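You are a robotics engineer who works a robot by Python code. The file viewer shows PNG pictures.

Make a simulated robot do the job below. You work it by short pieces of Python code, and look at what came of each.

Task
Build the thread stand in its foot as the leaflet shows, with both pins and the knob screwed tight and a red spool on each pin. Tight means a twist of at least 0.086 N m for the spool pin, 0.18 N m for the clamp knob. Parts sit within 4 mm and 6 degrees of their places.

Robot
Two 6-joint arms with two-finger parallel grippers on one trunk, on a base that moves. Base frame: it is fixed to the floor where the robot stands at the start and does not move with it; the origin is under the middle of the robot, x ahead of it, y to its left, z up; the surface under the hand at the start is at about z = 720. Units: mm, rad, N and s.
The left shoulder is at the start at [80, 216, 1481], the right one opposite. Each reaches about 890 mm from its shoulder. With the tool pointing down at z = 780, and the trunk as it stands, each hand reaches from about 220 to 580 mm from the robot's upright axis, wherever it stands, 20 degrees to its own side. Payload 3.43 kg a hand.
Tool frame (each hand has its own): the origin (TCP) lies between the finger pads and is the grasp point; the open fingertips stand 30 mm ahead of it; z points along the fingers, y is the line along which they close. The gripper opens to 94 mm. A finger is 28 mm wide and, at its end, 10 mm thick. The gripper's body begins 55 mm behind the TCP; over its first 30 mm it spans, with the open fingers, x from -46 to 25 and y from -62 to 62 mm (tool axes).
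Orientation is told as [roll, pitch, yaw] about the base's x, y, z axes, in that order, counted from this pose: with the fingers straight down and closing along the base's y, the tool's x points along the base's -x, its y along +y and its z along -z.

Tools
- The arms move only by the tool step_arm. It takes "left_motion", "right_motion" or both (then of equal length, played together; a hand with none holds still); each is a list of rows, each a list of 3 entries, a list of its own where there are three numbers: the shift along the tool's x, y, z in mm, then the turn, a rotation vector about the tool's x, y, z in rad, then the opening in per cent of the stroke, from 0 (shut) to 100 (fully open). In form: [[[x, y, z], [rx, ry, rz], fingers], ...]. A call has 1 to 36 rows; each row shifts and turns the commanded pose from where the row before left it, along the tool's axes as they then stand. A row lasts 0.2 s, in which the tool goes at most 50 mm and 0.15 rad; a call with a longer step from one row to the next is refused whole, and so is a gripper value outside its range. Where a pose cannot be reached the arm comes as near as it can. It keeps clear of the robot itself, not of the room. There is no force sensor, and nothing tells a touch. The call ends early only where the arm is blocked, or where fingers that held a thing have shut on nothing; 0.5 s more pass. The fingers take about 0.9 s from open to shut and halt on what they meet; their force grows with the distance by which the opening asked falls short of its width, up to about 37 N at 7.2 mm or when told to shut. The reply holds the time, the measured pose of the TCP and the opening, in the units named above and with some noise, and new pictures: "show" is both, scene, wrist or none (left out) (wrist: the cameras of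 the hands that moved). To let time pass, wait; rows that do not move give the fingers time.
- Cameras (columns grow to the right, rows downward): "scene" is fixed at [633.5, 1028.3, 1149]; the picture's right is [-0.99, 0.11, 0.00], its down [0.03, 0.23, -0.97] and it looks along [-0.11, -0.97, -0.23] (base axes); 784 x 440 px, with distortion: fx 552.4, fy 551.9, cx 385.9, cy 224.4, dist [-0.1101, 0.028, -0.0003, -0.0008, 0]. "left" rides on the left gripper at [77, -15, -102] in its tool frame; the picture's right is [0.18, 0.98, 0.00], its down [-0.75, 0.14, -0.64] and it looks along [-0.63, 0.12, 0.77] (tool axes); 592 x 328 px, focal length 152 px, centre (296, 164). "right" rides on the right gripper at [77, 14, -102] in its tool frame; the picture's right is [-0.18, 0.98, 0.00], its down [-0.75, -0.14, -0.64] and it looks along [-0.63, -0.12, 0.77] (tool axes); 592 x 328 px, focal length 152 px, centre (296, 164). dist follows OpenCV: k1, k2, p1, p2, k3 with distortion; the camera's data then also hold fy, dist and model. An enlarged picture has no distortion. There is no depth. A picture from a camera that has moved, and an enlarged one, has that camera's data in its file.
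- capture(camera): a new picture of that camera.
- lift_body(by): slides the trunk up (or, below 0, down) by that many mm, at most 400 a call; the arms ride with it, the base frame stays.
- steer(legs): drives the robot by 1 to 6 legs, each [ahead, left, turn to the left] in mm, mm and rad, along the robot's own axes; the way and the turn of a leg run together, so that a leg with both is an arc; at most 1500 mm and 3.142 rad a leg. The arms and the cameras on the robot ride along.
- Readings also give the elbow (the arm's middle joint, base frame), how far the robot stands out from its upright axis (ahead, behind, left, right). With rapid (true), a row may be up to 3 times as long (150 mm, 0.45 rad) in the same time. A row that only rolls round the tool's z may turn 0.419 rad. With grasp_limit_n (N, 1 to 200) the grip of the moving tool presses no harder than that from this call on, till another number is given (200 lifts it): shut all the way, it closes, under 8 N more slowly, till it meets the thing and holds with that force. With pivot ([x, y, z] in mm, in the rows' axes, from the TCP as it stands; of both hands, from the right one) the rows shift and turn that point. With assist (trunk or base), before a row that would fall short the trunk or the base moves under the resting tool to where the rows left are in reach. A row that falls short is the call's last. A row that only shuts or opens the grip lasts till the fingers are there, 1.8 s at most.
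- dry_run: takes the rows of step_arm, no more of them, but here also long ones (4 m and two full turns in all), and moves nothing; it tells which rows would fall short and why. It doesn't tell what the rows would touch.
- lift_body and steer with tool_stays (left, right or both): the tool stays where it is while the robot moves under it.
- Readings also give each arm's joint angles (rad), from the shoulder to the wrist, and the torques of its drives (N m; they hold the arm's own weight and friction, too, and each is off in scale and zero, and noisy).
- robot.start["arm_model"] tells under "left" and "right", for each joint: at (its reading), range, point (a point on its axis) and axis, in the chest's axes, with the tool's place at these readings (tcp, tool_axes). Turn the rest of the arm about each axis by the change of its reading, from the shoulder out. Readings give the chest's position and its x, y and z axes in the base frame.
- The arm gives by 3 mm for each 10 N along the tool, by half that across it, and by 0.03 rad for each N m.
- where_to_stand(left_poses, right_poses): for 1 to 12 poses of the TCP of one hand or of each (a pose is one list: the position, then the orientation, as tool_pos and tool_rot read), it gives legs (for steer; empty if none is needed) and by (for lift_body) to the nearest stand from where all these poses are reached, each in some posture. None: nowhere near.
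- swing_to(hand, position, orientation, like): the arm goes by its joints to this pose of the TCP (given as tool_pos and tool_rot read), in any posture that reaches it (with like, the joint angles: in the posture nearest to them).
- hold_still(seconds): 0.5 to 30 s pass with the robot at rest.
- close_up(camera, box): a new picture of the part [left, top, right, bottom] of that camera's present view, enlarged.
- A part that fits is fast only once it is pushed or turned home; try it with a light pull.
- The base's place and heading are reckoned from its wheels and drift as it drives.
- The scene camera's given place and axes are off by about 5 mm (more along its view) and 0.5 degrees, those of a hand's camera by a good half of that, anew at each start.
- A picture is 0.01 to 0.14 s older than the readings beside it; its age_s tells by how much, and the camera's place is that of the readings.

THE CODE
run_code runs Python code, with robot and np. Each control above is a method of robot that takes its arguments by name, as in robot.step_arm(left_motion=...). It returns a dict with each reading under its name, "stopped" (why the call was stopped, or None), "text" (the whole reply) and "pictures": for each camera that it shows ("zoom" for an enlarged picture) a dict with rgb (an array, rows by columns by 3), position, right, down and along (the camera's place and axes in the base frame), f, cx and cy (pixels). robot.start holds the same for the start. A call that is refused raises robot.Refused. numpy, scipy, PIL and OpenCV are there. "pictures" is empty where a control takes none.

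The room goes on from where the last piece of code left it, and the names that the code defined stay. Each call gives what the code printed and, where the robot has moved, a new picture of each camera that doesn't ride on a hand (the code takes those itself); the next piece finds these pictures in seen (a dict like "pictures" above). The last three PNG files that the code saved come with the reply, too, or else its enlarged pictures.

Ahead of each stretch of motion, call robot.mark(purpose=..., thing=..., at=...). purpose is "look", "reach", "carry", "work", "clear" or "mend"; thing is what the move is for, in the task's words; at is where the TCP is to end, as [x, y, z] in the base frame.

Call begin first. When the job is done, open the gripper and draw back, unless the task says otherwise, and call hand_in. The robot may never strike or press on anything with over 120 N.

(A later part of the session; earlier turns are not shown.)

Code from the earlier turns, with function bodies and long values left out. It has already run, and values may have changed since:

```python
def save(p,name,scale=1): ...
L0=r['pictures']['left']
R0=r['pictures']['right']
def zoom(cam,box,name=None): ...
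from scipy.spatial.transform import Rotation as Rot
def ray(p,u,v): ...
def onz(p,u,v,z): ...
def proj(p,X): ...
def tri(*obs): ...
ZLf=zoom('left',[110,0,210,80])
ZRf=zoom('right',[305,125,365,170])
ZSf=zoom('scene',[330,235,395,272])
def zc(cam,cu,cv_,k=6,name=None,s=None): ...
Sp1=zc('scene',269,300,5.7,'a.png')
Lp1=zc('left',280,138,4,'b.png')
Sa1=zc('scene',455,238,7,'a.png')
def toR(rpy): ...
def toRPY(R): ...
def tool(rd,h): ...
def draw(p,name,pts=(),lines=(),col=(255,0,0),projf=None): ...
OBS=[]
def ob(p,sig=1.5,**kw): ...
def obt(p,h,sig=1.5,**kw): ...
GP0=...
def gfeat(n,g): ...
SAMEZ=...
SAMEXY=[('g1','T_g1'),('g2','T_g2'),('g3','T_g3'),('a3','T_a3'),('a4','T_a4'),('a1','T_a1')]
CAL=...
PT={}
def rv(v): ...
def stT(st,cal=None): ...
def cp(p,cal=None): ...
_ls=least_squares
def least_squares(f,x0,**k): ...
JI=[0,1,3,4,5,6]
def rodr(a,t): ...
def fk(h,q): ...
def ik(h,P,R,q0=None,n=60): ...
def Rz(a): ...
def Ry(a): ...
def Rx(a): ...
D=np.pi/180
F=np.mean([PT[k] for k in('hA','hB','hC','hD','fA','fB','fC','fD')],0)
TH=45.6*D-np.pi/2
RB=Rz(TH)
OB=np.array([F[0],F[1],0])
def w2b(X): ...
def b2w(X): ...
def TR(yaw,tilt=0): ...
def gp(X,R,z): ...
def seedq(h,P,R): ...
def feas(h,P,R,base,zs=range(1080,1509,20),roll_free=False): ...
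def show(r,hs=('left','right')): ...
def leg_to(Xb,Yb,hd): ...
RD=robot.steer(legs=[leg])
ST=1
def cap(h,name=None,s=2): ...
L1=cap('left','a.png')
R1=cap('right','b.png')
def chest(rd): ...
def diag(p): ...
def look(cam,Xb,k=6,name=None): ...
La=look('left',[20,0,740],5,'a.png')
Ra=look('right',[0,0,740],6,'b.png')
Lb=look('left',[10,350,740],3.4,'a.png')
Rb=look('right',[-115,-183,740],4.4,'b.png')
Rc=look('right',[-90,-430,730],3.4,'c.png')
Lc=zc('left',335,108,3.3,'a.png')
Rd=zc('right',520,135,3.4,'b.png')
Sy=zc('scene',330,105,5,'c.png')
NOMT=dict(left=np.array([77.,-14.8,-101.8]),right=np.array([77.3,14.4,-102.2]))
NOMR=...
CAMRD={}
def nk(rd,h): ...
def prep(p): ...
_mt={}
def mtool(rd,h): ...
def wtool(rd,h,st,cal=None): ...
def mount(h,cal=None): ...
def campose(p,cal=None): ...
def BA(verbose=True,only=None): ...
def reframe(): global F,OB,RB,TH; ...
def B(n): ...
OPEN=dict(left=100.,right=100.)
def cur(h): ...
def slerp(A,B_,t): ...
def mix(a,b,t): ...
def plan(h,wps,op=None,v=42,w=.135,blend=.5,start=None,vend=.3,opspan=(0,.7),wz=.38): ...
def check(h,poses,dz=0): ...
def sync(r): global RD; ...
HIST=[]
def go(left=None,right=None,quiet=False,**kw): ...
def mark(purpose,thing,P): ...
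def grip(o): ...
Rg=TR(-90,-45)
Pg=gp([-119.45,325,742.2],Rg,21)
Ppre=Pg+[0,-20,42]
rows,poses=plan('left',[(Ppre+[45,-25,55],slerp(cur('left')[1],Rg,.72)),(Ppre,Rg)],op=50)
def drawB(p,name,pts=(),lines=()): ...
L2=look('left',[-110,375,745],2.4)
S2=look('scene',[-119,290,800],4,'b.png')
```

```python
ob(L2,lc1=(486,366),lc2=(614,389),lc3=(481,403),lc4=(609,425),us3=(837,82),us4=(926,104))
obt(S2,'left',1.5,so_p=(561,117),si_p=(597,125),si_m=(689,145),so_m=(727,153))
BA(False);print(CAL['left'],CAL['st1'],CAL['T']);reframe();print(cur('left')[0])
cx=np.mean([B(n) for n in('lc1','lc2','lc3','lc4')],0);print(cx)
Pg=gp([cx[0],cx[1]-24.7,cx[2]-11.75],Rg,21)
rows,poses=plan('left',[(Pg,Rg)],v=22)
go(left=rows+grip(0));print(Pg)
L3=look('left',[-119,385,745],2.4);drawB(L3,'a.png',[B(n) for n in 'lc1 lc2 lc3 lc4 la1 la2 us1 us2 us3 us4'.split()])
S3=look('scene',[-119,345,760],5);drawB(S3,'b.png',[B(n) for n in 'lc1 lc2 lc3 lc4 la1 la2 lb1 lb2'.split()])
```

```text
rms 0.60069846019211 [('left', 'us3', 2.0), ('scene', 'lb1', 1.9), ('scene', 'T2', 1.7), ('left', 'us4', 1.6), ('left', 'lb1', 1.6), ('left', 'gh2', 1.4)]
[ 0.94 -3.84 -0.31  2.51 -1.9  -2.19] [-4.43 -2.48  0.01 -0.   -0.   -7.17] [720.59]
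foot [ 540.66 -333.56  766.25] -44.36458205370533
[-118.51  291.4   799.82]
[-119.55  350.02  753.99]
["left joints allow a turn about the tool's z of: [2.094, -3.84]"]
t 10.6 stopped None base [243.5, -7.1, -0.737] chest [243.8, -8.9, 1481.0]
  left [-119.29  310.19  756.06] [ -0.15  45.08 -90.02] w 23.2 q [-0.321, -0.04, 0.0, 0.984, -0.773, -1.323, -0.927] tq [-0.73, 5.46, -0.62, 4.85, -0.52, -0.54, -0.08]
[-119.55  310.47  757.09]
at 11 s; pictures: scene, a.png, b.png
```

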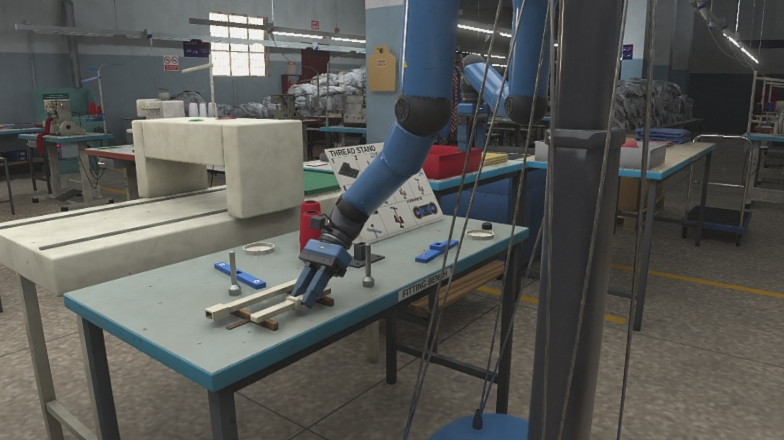

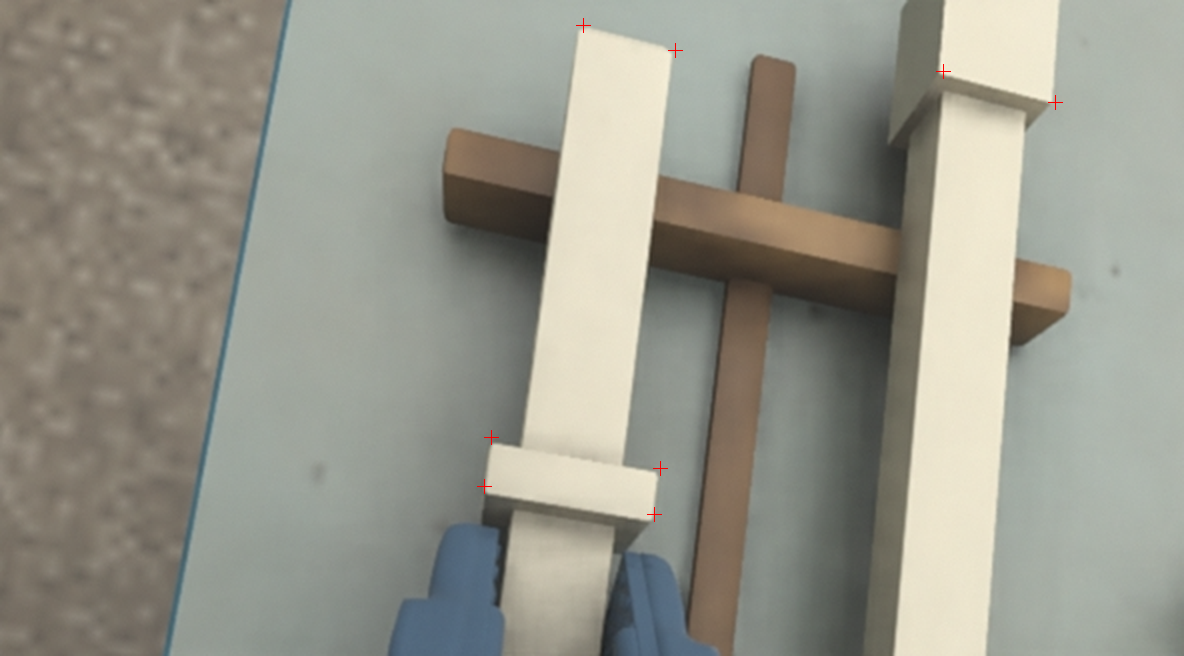

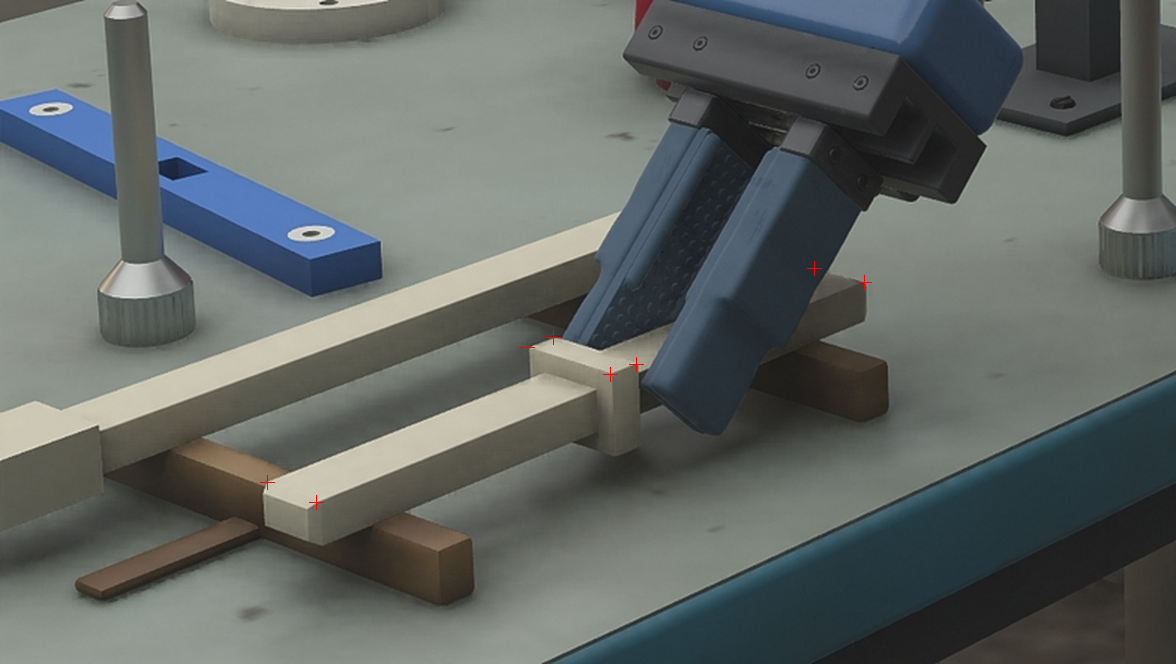

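```python
L4=look('left',[-119,320,745],5,'a.png')
S4=look('scene',[-119,320,755],10,'b.png')
r=robot.hold_still(seconds=.5);sync(r);show(r,['left'])
```

```text
t 11.1 stopped None base [243.5, -7.1, -0.737] chest [243.8, -8.9, 1481.0]
  left [-119.29  310.19  756.06] [ -0.15  45.07 -89.98] w 23.2 q [-0.321, -0.04, 0.0, 0.984, -0.773, -1.323, -0.927] tq [-0.05, 5.02, -0.49, 4.62, -0.46, -0.51, -0.15]
at 11 s; pictures: scene, a.png, b.png
```

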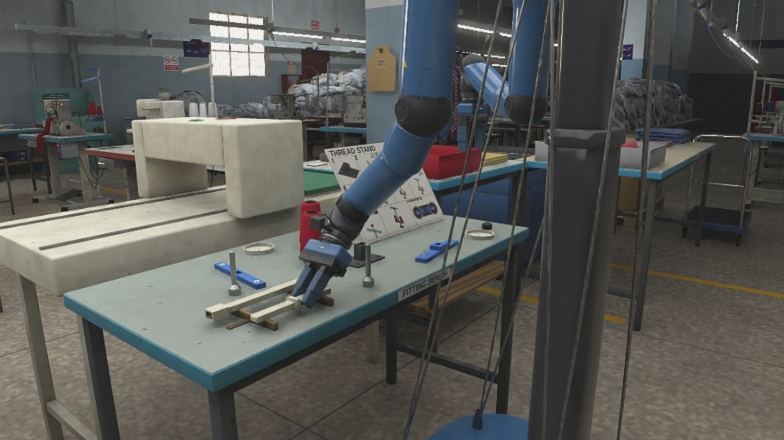

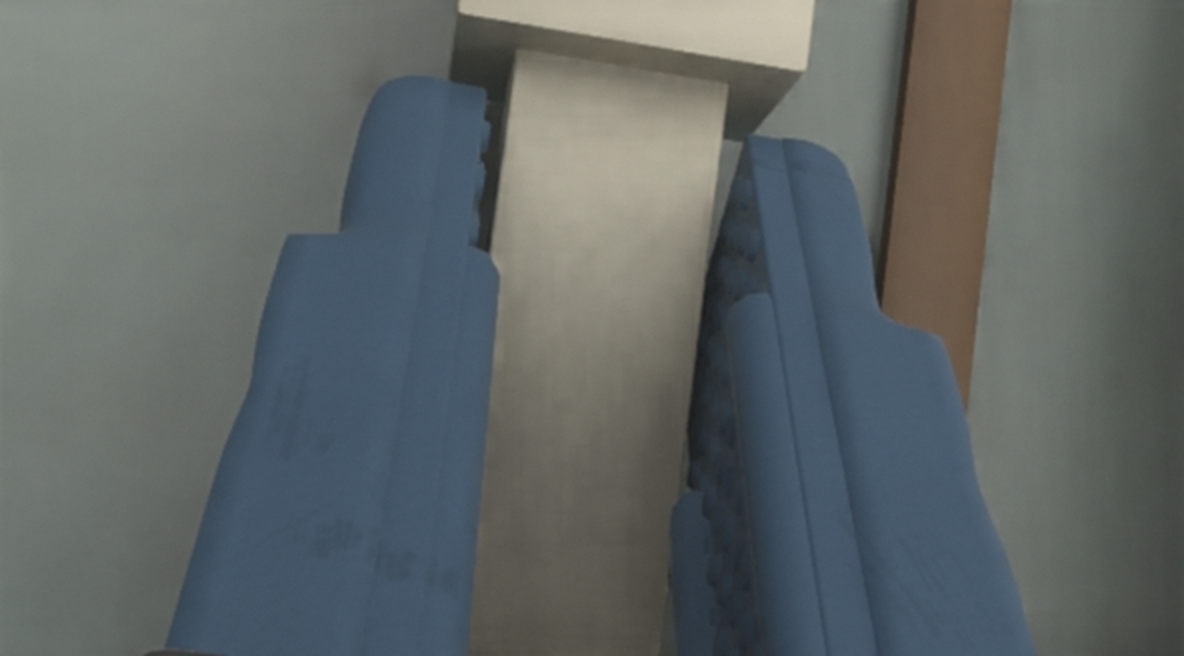

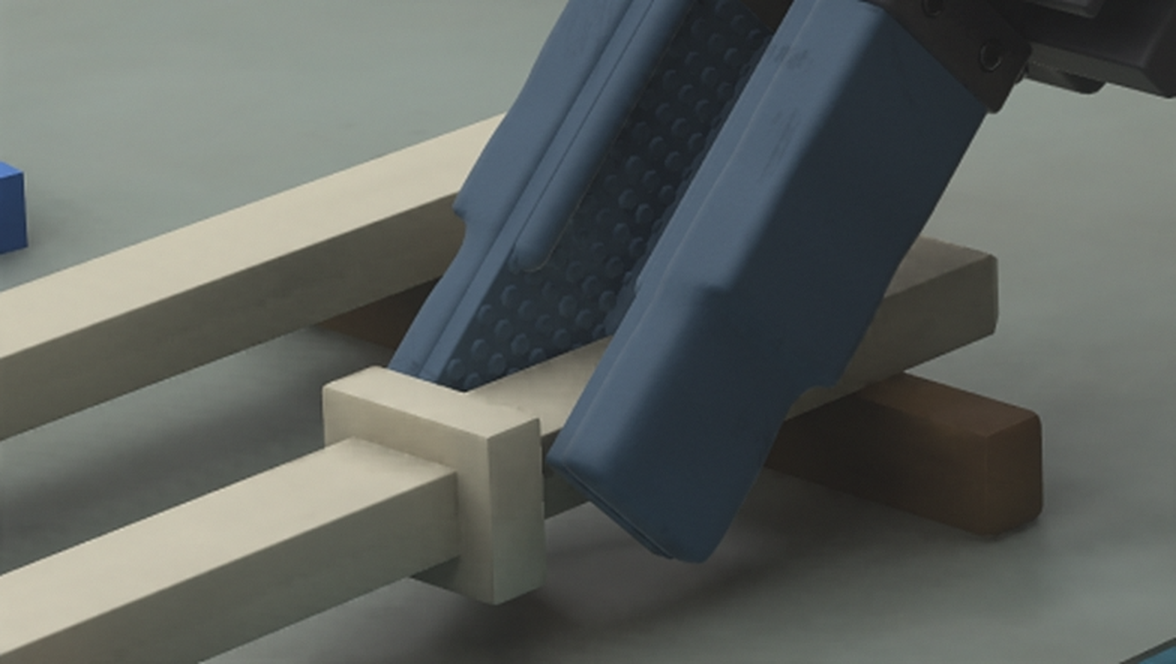

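```python
def tray(p,u,v):
    t,M=mount(p['cam']);d=M@np.array([(u/p['s']-p['cx'])/p['f'],(v/p['s']-p['cy'])/p['f'],1]);return t,d/np.linalg.norm(d)
def tplane(p,u,v,ax,val):
    o,d=tray(p,u,v);return o+d*(val-o[ax])/d[ax]
print('rib far end',tplane(L4,697,490,0,-12),'rib near end',tplane(L4,768,293,0,13.4),tplane(L4,470,246,0,13.4),tplane(L4,499,275,0,12),'tip',tplane(L4,746,137,0,13.4),tplane(L4,486,88,0,13.4))
P,R=cur('left')
mark('mend','lower post',P+[0,0,5])
rows=grip(33)+[[(R.T@np.array([0,1,5.])).tolist(),[0,0,0],33]]+grip(0)
go(left=rows)
L4=look('left',[-119,320,745],5,'a.png')
S3=look('scene',[-119,345,760],5);drawB(S3,'b.png',[B(n) for n in 'lc1 lc2 lc3 lc4 la1 la2 lb1 lb2'.split()])
L3=look('left',[-119,385,745],2.4);drawB(L3,'c.png',[B(n) for n in 'lc1 lc2 lc3 lc4 la1 la2 us1 us2 us3 us4'.split()])
```

```text
rib far end [-12.    12.48   7.08] rib near end [13.4  12.32  3.27] [ 13.4  -12.17   3.25] [12.   -9.56  1.9 ] tip [13.4  12.48 29.29] [ 13.4  -12.41  30.22]
["left joints allow a turn about the tool's z of: [1.92, -3.84]"]
t 12.8 stopped None base [243.5, -7.1, -0.737] chest [244.0, -9.0, 1480.9]
  left [-119.08  311.8   761.15] [ -0.11  44.96 -89.99] w 18.8 q [-0.318, -0.052, 0.0, 1.019, -0.77, -1.335, -0.944] tq [0.03, 5.52, -0.47, 5.43, -0.91, -0.79, -0.16]
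at 13 s; pictures: scene, a.png, b.png, c.png
```

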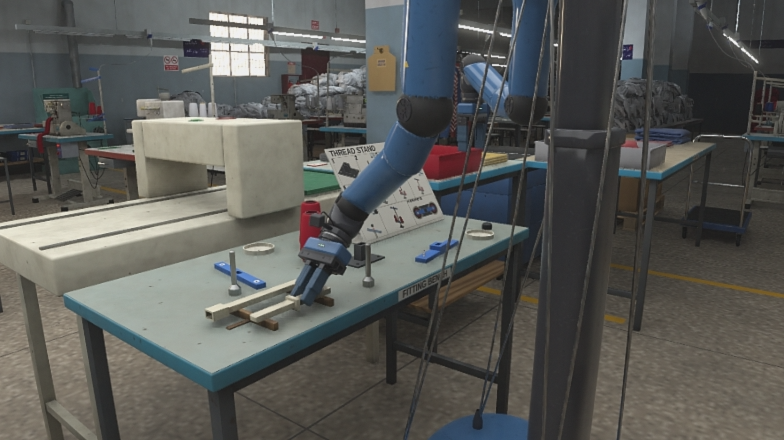

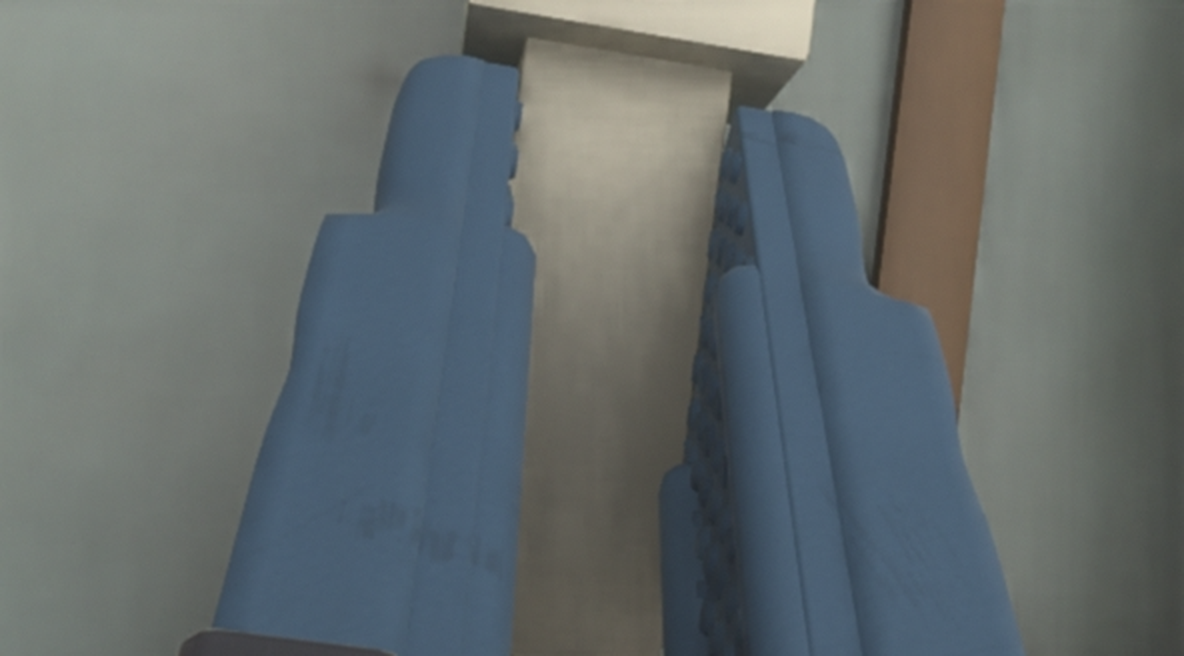

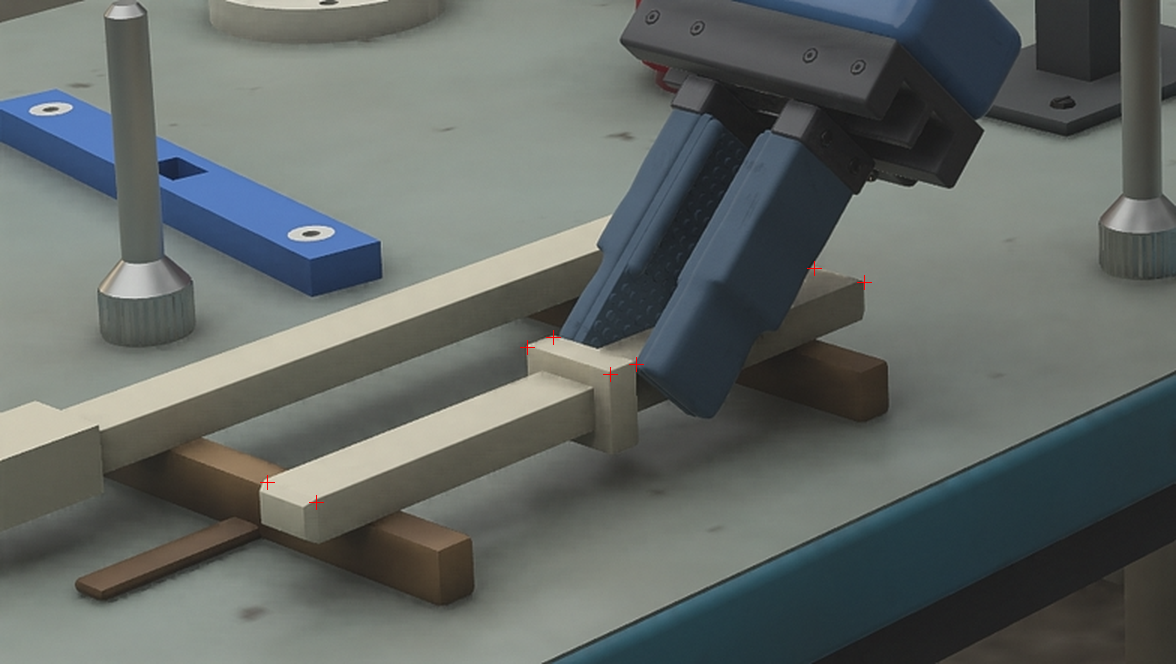

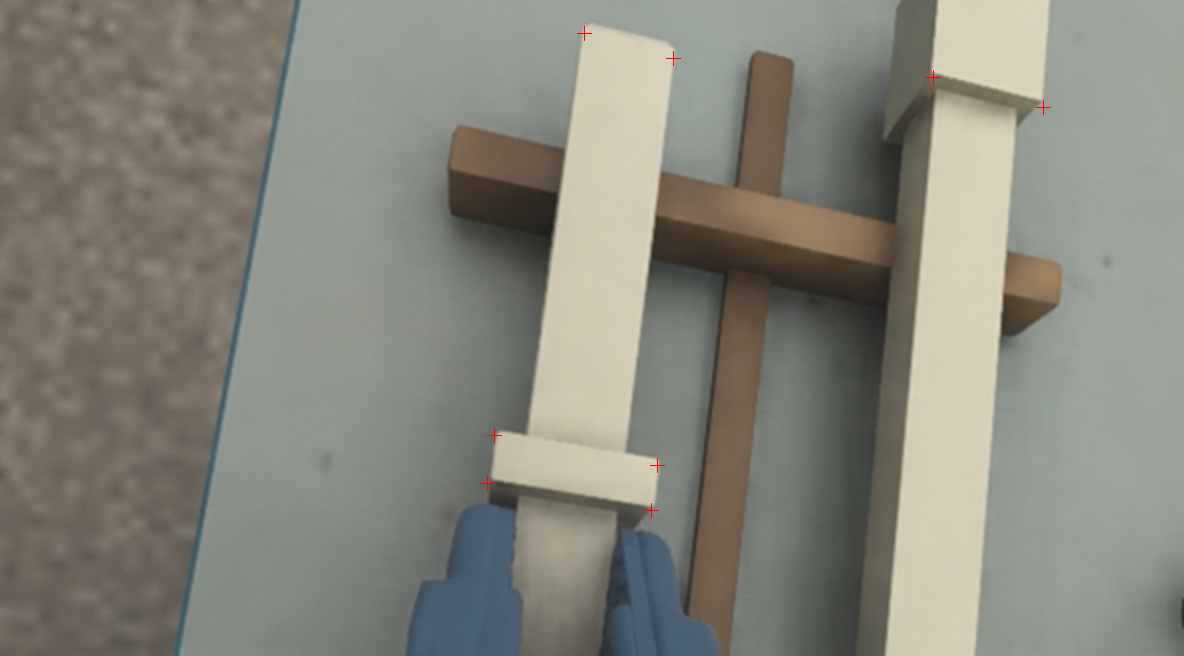

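```python
def boxpts(x,y,z,d=7):
    g=[np.linspace(a,b,max(2,int(abs(b-a)/d)+1)) for a,b in(x,y,z)];return np.array(np.meshgrid(*g)).reshape(3,-1).T
def handpts(h,w):
    s=-1 if h=='left' else 1;P=[boxpts((-25,25),(-50,50),(-103,-55)),boxpts((-46,-25),(-30,30),(-95,-61)),boxpts((-33,33),(-33,33),(-240,-103)),boxpts((58,92),(s*14-22,s*14+22),(-126,-93)),boxpts((30,60),(s*10-8,s*10+8),(-135,-110))]
    for sg in(1,-1): P+=[boxpts((-14,14),(sg*w/2,sg*(w/2+10)),(3,30),4),boxpts((-15,15),(sg*w/2,sg*(w/2+16)),(-66,3))]
    return np.vstack(P)
def cyl(c,r,z0,z1):
    c=np.array(c[:2]);return lambda X:np.hypot(np.maximum(0,np.linalg.norm(X[:,:2]-c,axis=1)-r),np.maximum(0,np.maximum(X[:,2]-z1,z0-X[:,2])))
def bx(x,y,z):
    lo=np.array([x[0],y[0],z[0]]);hi=np.array([x[1],y[1],z[1]]);return lambda X:np.linalg.norm(np.maximum(0,np.maximum(X-hi,lo-X)),axis=1)
TZ=720.6
OBST=dict(table=lambda X:X[:,2]-TZ,pinA=cyl(B('pinA'),14,TZ,820),pinB=cyl(B('pinB'),14,TZ,820),spA=cyl(B('spA'),34,TZ,849),spB=cyl(B('spB'),34,TZ,849),foot=bx((-12,12),(-16,16),(TZ,766.3)),
  upper=bx((-56,-23),(205,490),(TZ,755)),leaf=lambda X:np.maximum(bx((78,275),(-530,-112),(TZ,1000))(X),-((X[:,0]-78)*.94-(X[:,2]-727)*.342)))
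def clear(h,poses,w,load=None,skip=()):
    H=handpts(h,w)
    if load is not None: H=np.vstack([H,load])
    pp=[mix(a,b,t) for a,b in zip(poses,poses[1:]) for t in(.33,.66,1)];out={}
    for k,f in OBST.items():
        if k in skip: continue
        d=[f(H@R.T+P).min() for P,R in pp];i=int(np.argmin(d))
        if d[i]<70: out[k]=(round(float(d[i]),1),i//3)
    print('clearance',out)
P,R=cur('left');Eend=R.T@(np.array([P[0],448.9,742.3])-P);print(Eend)
load=(boxpts((-130,-109),(250,449),(736,748))-P)@R
Ri=TR(0,45);Ph=np.array([0,0,766.25+9])-Ri@Eend
rows,poses=plan('left',[(P+[0,0,60],R),(np.array([-60,170,975]),slerp(R,Ri,.6)),(Ph+[0,0,35],Ri),(Ph,Ri)],blend=[(.7,.5),(.5,.5),(.5,.7)])
check('left',poses);clear('left',poses,20,load)
for p_,r_ in poses: print(p_,p_+r_@Eend)
```

```text
[ 83.69   0.24 110.22]
left 19 rows; margins [0.97 0.9  0.54 2.09 0.38 1.92] err 0.0 q end [-0.9  -0.1   1.6  -0.68 -1.04  1.08]
clearance {'table': (14.8, 0), 'pinB': (44.7, 0), 'foot': (8.8, 18), 'upper': (35.2, 0)}
[-119.08  311.8   761.15] [-119.08  448.9   742.3 ]
[-119.08  311.8   777.59] [-119.08  448.9   758.74]
[-116.44  305.46  807.35] [-120.19  441.82  784.02]
[-110.22  290.55  835.59] [-122.09  424.11  801.36]
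[-104.01  275.63  856.94] [-122.88  404.99  811.52]
[-97.8  260.72 875.59] [-122.43  384.52  818.84]
[-91.58 245.81 892.68] [-120.65  362.8   824.7 ]
[-85.37 230.69 908.57] [-117.45  339.74  829.63]
[-79.13 214.72 922.94] [-112.76  314.84  833.51]
[-72.86 197.76 935.6 ] [-106.56  288.11  836.33]
[-66.57 179.64 946.27] [-98.84 259.56 837.98]
[-60.25 160.21 954.67] [-89.61 229.21 838.36]
[-53.89 139.25 960.45] [-78.93 197.03 837.22]
[-47.48 116.49 963.13] [-66.87 162.95 834.22]
[-41.02  91.58 962.13] [-53.51 126.84 828.88]
[-34.52  64.82 957.54] [-38.97  89.15 821.37]
[-28.01  37.97 950.89] [-23.46  51.86 813.28]
[-22.16  13.8  940.98] [ -8.78  18.86 803.33]
[-18.79  -0.1  924.69] [ -0.08   0.18 787.57]
[-18.76  -0.24 912.37] [  0.     0.   775.25]
at 13 s; pictures: none, as the robot has not moved
```

```python
mark('carry','lower post',Ph-[0,0,49])
go(left=rows)
P,R=cur('left');print('end',P+R@Eend)
def rect(c,a,b,yaw=0): return [np.array(c)+Rz(yaw)@np.array([sx*a/2,sy*b/2,0]) for sx,sy in((-1,-1),(-1,1),(1,1),(1,-1),(-1,-1))]
FP=[B(n) for n in 'fA fB fC fD hA hB hC hD'.split()]
L5=look('left',[0,0,790],4);drawB(L5,'a.png',FP)
R5=look('right',[0,0,800],6);drawB(R5,'b.png',FP)
S5=look('scene',[0,0,800],9);drawB(S5,'c.png',FP)
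```

```text
["left joints allow a turn about the tool's z of: [4.014, -1.92]"]
t 17.0 stopped None base [243.5, -7.1, -0.737] chest [244.0, -8.8, 1481.0]
  left [-20.25  -1.83 912.1 ] [  0.09 -44.98  -0.06] w 18.8 q [-0.906, -0.099, 0.0, 1.599, -0.682, -1.051, 1.093] tq [-0.5, 8.18, -0.44, 7.85, -0.82, 0.31, -0.08]
end [ -1.55  -1.45 774.98]
at 17 s; pictures: scene, a.png, b.png, c.png
```

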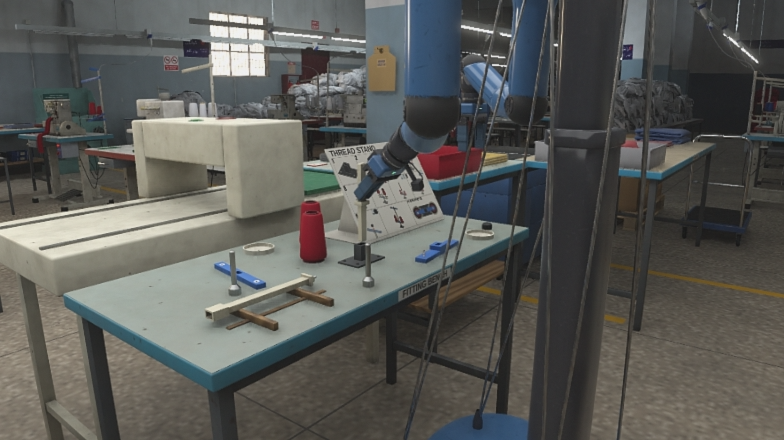

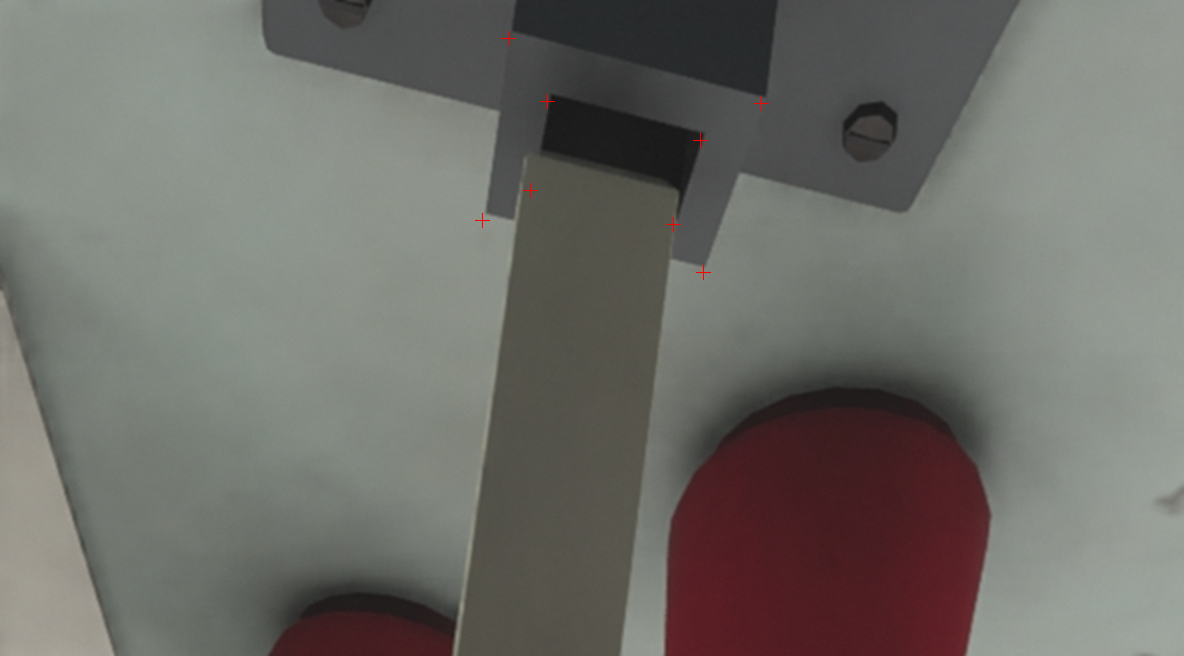

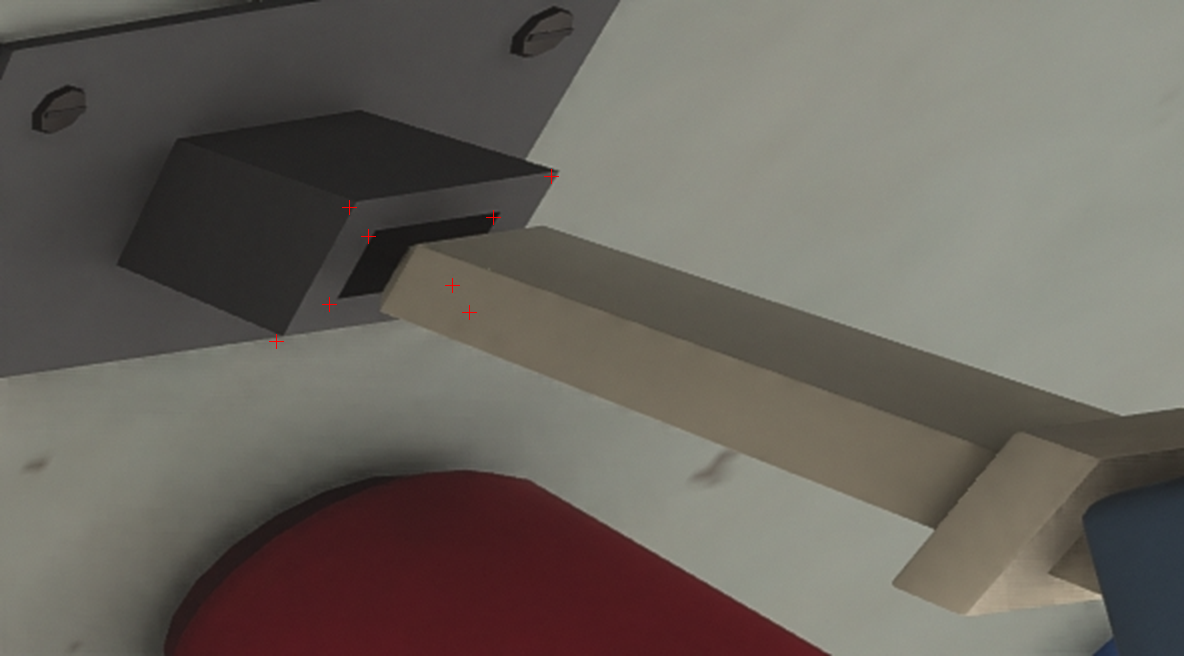

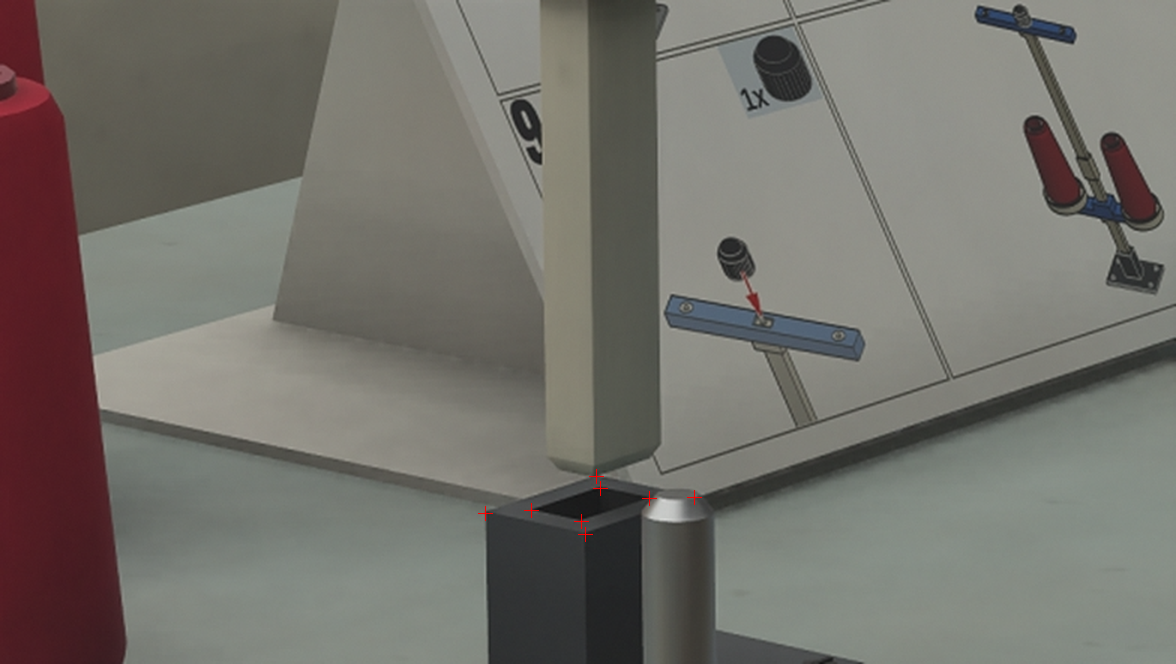

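```python
def pj(p,Xb): return proj(cp(p),b2w(Xb))
def resect(*sets):
    "sets: (pic,[(Xb or name,u,v)]) of one hand at one reading"
    p0=sets[0][0];prep(p0);k=nk(p0['rd'],p0['cam'])
    def res(x):
        CAL[k]=x;out=list(x/[.8,.8,.6,1.8,1.8,2])
        for p,L in sets:
            for X,u,v in L: out+=list((pj(p,B(X) if isinstance(X,str) else X)-[u,v])/1.5)
        return np.array(out)
    s=_ls(res,np.zeros(6));r=res(s.x);print(k,s.x,'res',np.abs(r[6:]).max().round(1))
def fitpose(sets,P0,R0=np.eye(3),sp=5,sr=.05):
    def res(x):
        R=rv(x[3:])@R0;out=list((x[:3]-P0)/sp)+list(x[3:]/sr)
        for p,L in sets:
            for it in L:
                if len(it)==3: out+=list((pj(p,x[:3]+R@np.array(it[0],float))-it[1:])/1.5)
                else:
                    a=pj(p,x[:3]+R@np.array(it[0],float));b=pj(p,x[:3]+R@np.array(it[1],float));d=(b-a)/np.linalg.norm(b-a);e=np.array(it[2:])-a;out.append((d[0]*e[1]-d[1]*e[0])/1.5)
        return np.array(out)
    s=_ls(res,np.r_[P0,0,0,0]);sd=np.sqrt(np.diag(np.linalg.inv(s.jac.T@s.jac)))
    print('pose',s.x[:3],'deg',s.x[3:]/D,'+-',sd[:3],sd[3:]/D,'res',res(s.x)[6:].round(1));return s.x[:3],rv(s.x[3:])@R0
resect((L5,[('fA',512,31),('fB',767,97),('fC',704,266),('fD',486,213),('hA',551,94),('hB',703,133)]))
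resect((R5,[('fA',356,202),('fB',559,171),('fD',284,335),('hA',375,231),('hB',501,211),('hD',337,299)]))
a,b=5.75,9.75
Pp,Rp_=fitpose([(L5,[((-a,-b,2),524,164),((-a,b,2),679,199),((-a,-b,0),(-a,-b,50),455,655),((-a,b,0),(-a,b,50),620,655)]),
 (R5,[((-a,-b,2),421,246),((-a,b,2),545,227),((a,-b,2),385,313),((-11.75,-15.8,94.5),1018,433),((11.75,-15.8,94.5),891,584),((-11.75,-15.8,103.5),1098,459),((11.75,-15.8,103.5),967,615)]),
 (S5,[((-a,b,2),595,462),((a,b,2),547,456),((-a,-b,2),661,443),((a,b,0),(a,b,50),541,5),((-a,-b,0),(-a,-b,50),657,100)])],P+R@Eend)
P,R=cur('left');print(P+R@Eend)
```

```text
n_left_17.00 [ 0.16 -0.44  0.57 -0.58 -0.29  0.51] res 1.6
n_right_17.00 [ 0.03 -0.54  0.02 -0.54  0.03 -1.32] res 0.9
pose [ -1.25  -2.18 775.16] deg [ 0.13 -0.45  0.84] +- [0.09 0.09 0.08] [0.08 0.09 0.3 ] res [ 1.9 -1.9 -1.6 -1.6  0.8 -1.5 -0.2  1.4  0.3  0.6 -0.1 -0.2  0.5 -0.9  1.6  1.9  0.3 -0.  -1.3  1.3 -1.   1.2 -0.3 -1.5 -1.7 -0.5 -1.6 -0.2]
[ -1.05  -1.68 775.56]
at 17 s; pictures: none, as the robot has not moved
```

```python
def jac(h,rd):
    q=np.array(rd[h+'_joint angles'])[JI];p,r,PP,A=fk(h,q);c,C=chest(rd);Q=RB.T@stT(ST)[0]@C
    return np.r_[Q@np.cross(A,p-PP).T/1000,Q@A.T]
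def force(h,base,rd=None):
    "force that the hand puts on things, bench axes"
    rd=rd or RD;dt=(np.array(rd[h+'_joint torques'])-base[h+'_joint torques'])[JI];J=jac(h,rd);W=1/np.array([.5,.5,.5,.2,.15,.08])
    A=np.vstack([J.T*W[:,None],np.diag([.01,.01,.01,2,2,2])]);return np.linalg.lstsq(A,np.r_[dt*W,np.zeros(6)],rcond=None)[0]
P,R=cur('left');Eend=R.T@(Pp-P);Rn=rv(np.array([-.1,.35,-.3])*D)@R
tg=lambda z:np.array([0,0,z])-Rn@Eend
RD0=RD
rows,poses=plan('left',[(tg(770),Rn),(tg(730),Rn)],v=9,blend=[(.3,.03)])
go(left=rows);P,R=cur('left');print('end',P+R@Eend,force('left',RD0))
S6=look('scene',[0,0,820],5,'a.png')
```

```text
["left joints allow a turn about the tool's z of: [4.189, -1.745]"]
t 18.8 stopped None base [243.5, -7.1, -0.737] chest [243.4, -9.0, 1481.0]
  left [-18.06   1.92 867.33] [ -0.17 -44.84  -0.42] w 18.8 q [-0.885, -0.072, 0.0, 1.426, -0.728, -0.918, 1.178] tq [1.23, 7.88, -0.38, 7.8, -1.15, -0.15, -0.37]
end [  0.11   1.18 729.77] [ 3.13  3.04  0.5   0.13  0.38 -0.25]
at 19 s; pictures: scene, a.png
```

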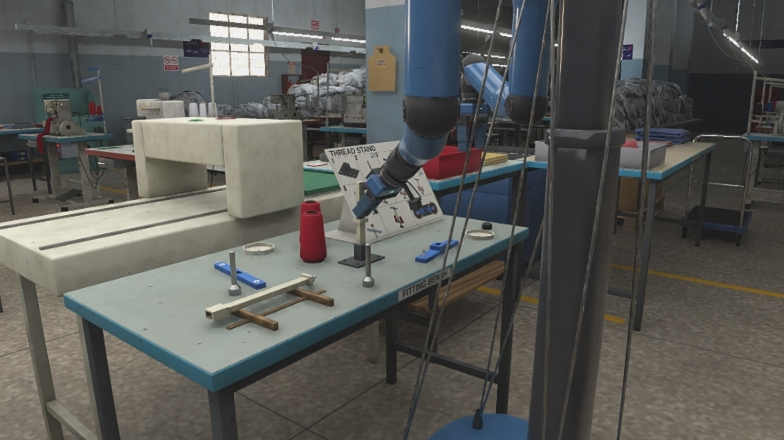

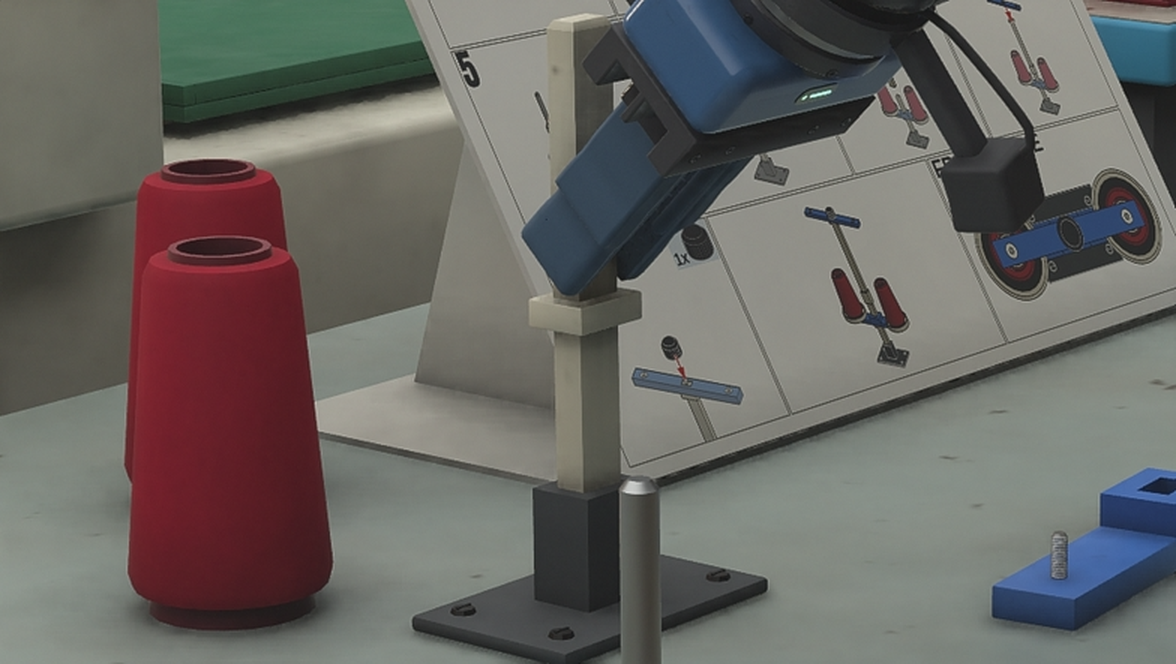

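```python
def shift(h,d,n=1,rot=(0,0,0),op=None):
    P,R=cur(h);return [[(R.T@np.array(d,float)/n).round(3).tolist(),(R.T@np.array(rot,float)/n).round(5).tolist(),OPEN[h] if op is None else op]]*n
mark('work','lower post',cur('left')[0]-[0,0,5])
RD1=RD
go(left=shift('left',[.5,-.5,-10],3));P,R=cur('left');print('end',P+R@Eend,force('left',RD0))
def postlines(z0): return [rect([0,0,z0+z],23.5,31.6) for z in(94.5,103.5)]+[rect([0,0,z0+196],11.5,19.5)]
S6=look('scene',[0,0,850],6);drawB(S6,'a.png',lines=postlines(725.6))
```

```text
["left joints allow a turn about the tool's z of: [4.189, -1.745]"]
t 19.7 stopped None base [243.5, -7.0, -0.737] chest [242.2, -5.0, 1482.4]
  left [-18.81   0.12 864.73] [  0.25 -45.33  -0.71] w 18.8 q [-0.894, -0.059, 0.0, 1.398, -0.75, -0.916, 1.203] tq [-0.83, 2.5, -0.65, 0.96, 1.01, 0.19, 0.08]
end [  0.55   0.08 727.33] [  3.09  -2.9  -20.81  -0.17  -0.38   0.04]
at 20 s; pictures: scene, a.png
```

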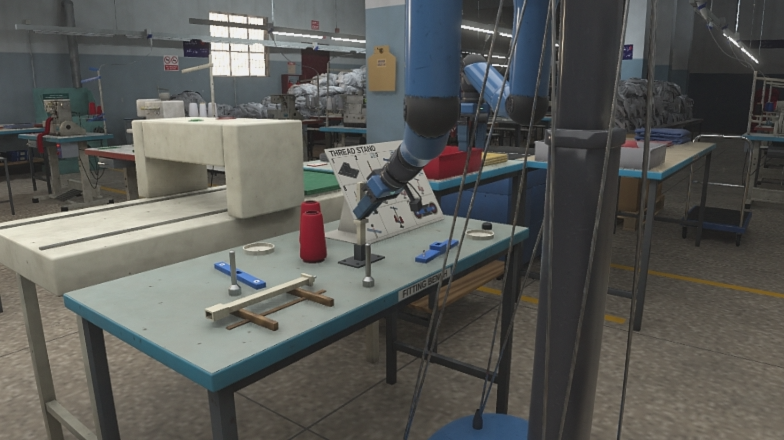

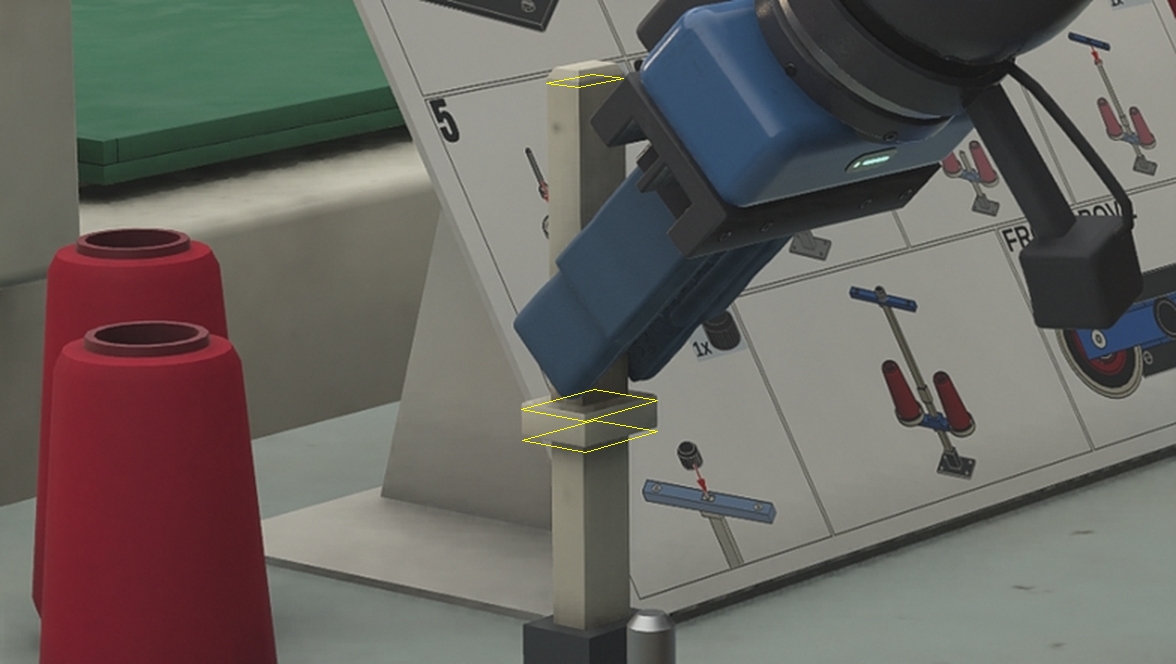

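```python
def zat(p,u,v,xy):
    o,d=ray(cp(p),u,v);o=w2b(o);d=d@RB;t=((np.array(xy[:2])-o[:2])@d[:2])/(d[:2]@d[:2]);X=o+t*d;return X
print('socket base',zat(ZSf,566,466,B('fB')),zat(ZSf,435,436,B('fC')),zat(Ra,487,262,B('fA')),zat(Ra,427,386,B('fD')))
S7=look('scene',[0,0,828],16);drawB(S7,'a.png',lines=postlines(727.4))
R7=look('right',[0,0,828],6);drawB(R7,'b.png',FP,lines=postlines(727.4))
```

```text
socket base [-12.35  16.18 726.71] [ 12.12  16.33 726.62] [-12.13 -16.27 726.47] [ 12.18 -16.22 726.28]
at 20 s; pictures: a.png, b.png
```

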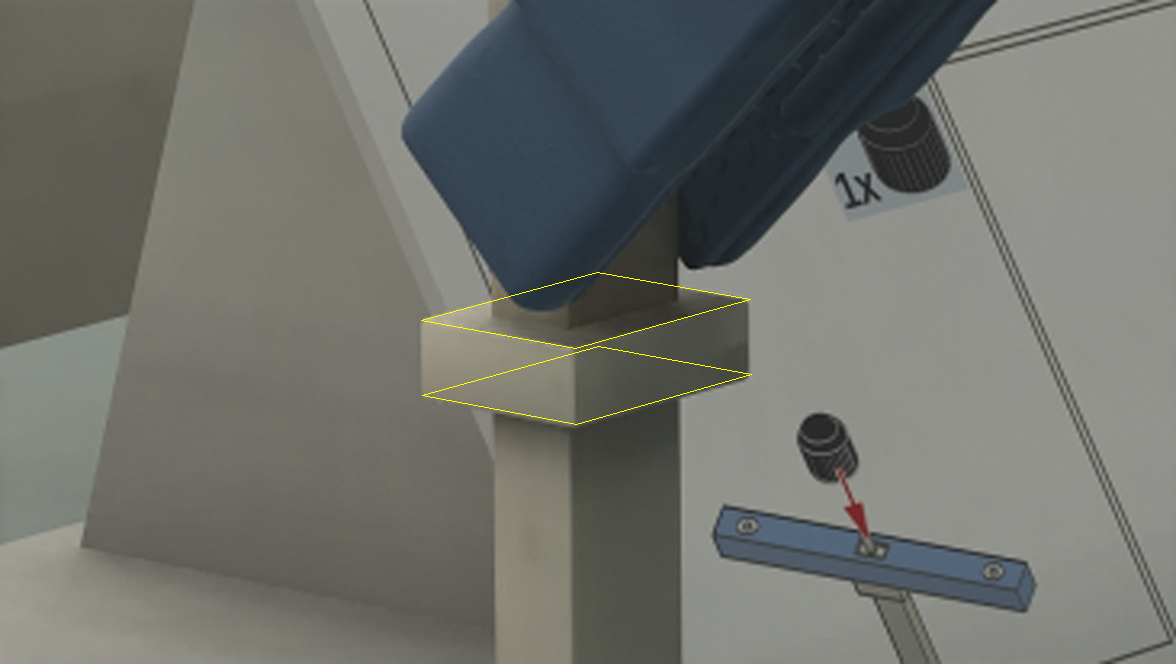

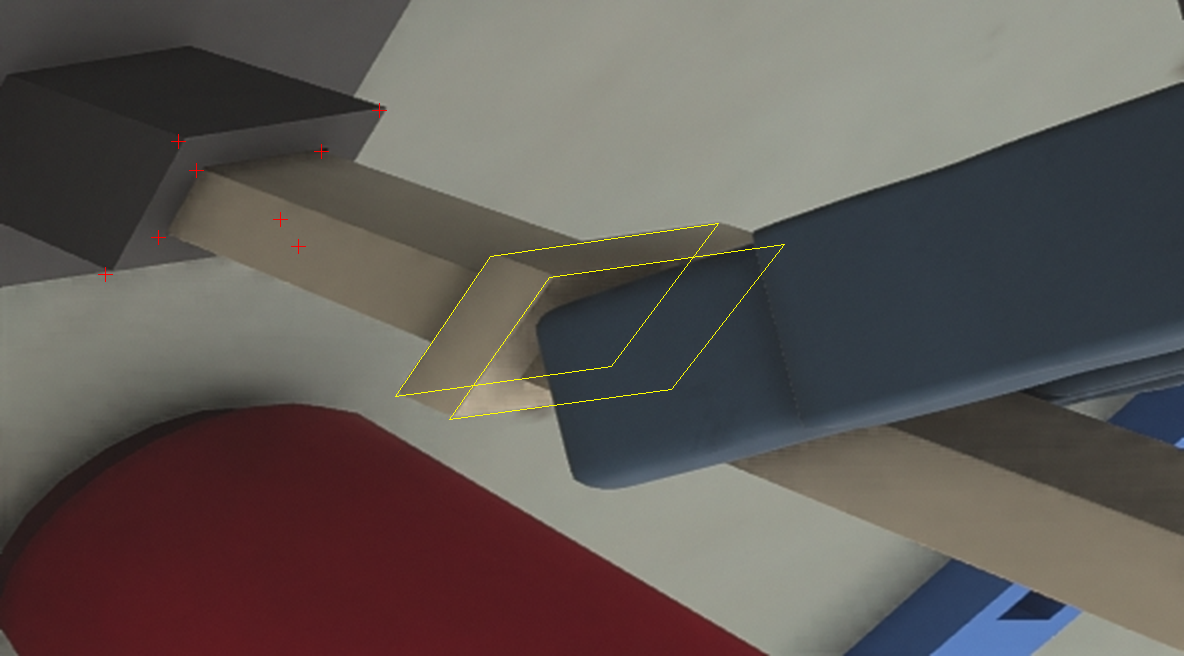

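```python
go(left=shift('left',[-.5,0,10],3));P,R=cur('left');print('end',P+R@Eend,force('left',RD0))
S7=look('scene',[0,0,828],16);drawB(S7,'a.png',lines=postlines(727.4))
```

```text
["left joints allow a turn about the tool's z of: [4.189, -1.745]"]
t 20.5 stopped None base [243.5, -7.2, -0.737] chest [244.7, -8.1, 1480.8]
  left [-17.54   1.29 865.87] [ -0.39 -44.75  -0.26] w 18.8 q [-0.885, -0.072, 0.0, 1.424, -0.728, -0.916, 1.18] tq [1.4, 7.09, -0.59, 8.02, -1.24, -0.26, -0.26]
end [  0.41   0.18 728.29] [ 1.36  4.82  1.95 -0.06  0.23 -0.3 ]
at 21 s; pictures: scene, a.png
```

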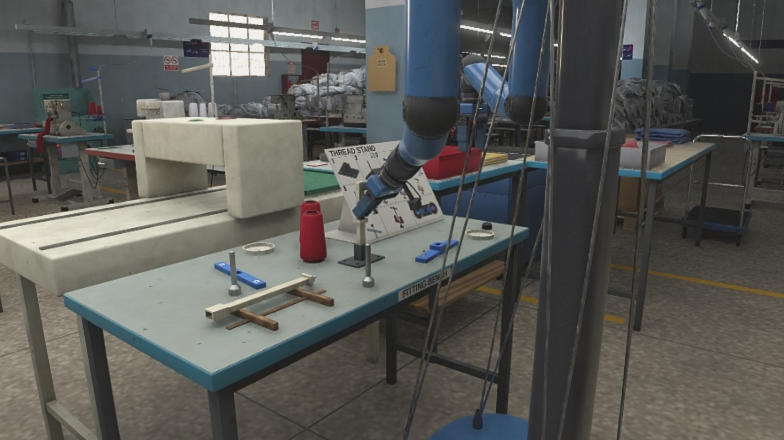

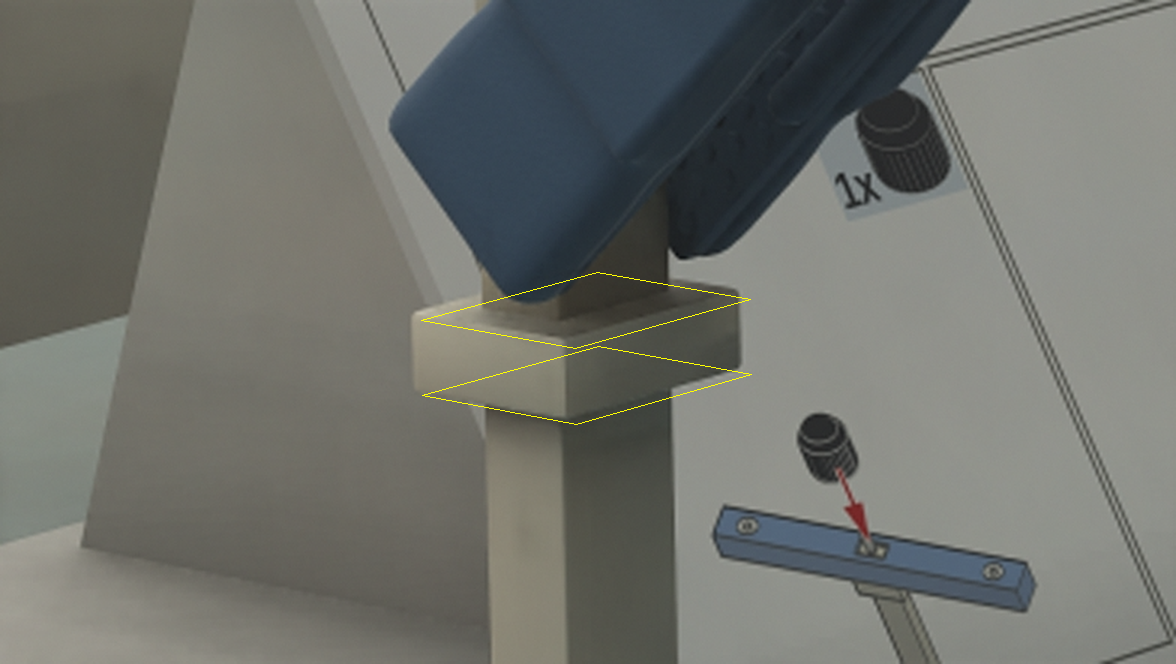

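```python
go(left=shift('left',[-.3,-1,3],1));P,R=cur('left');print('end',P+R@Eend,force('left',RD0))
S7=look('scene',[0,0,828],16);drawB(S7,'a.png',lines=postlines(727.4))
```

```text
["left joints allow a turn about the tool's z of: [4.189, -1.745]"]
t 21.0 stopped None base [243.5, -7.1, -0.737] chest [243.6, -8.0, 1479.9]
  left [-17.96   0.18 869.8 ] [  0.12 -45.02  -0.49] w 18.8 q [-0.892, -0.072, 0.0, 1.435, -0.731, -0.932, 1.178] tq [0.2, 7.53, -0.64, 7.51, -0.92, 0.44, -0.12]
end [  0.63  -0.01 732.3 ] [ 1.57  1.42 -1.71 -0.21 -0.14 -0.27]
at 21 s; pictures: scene, a.png
```

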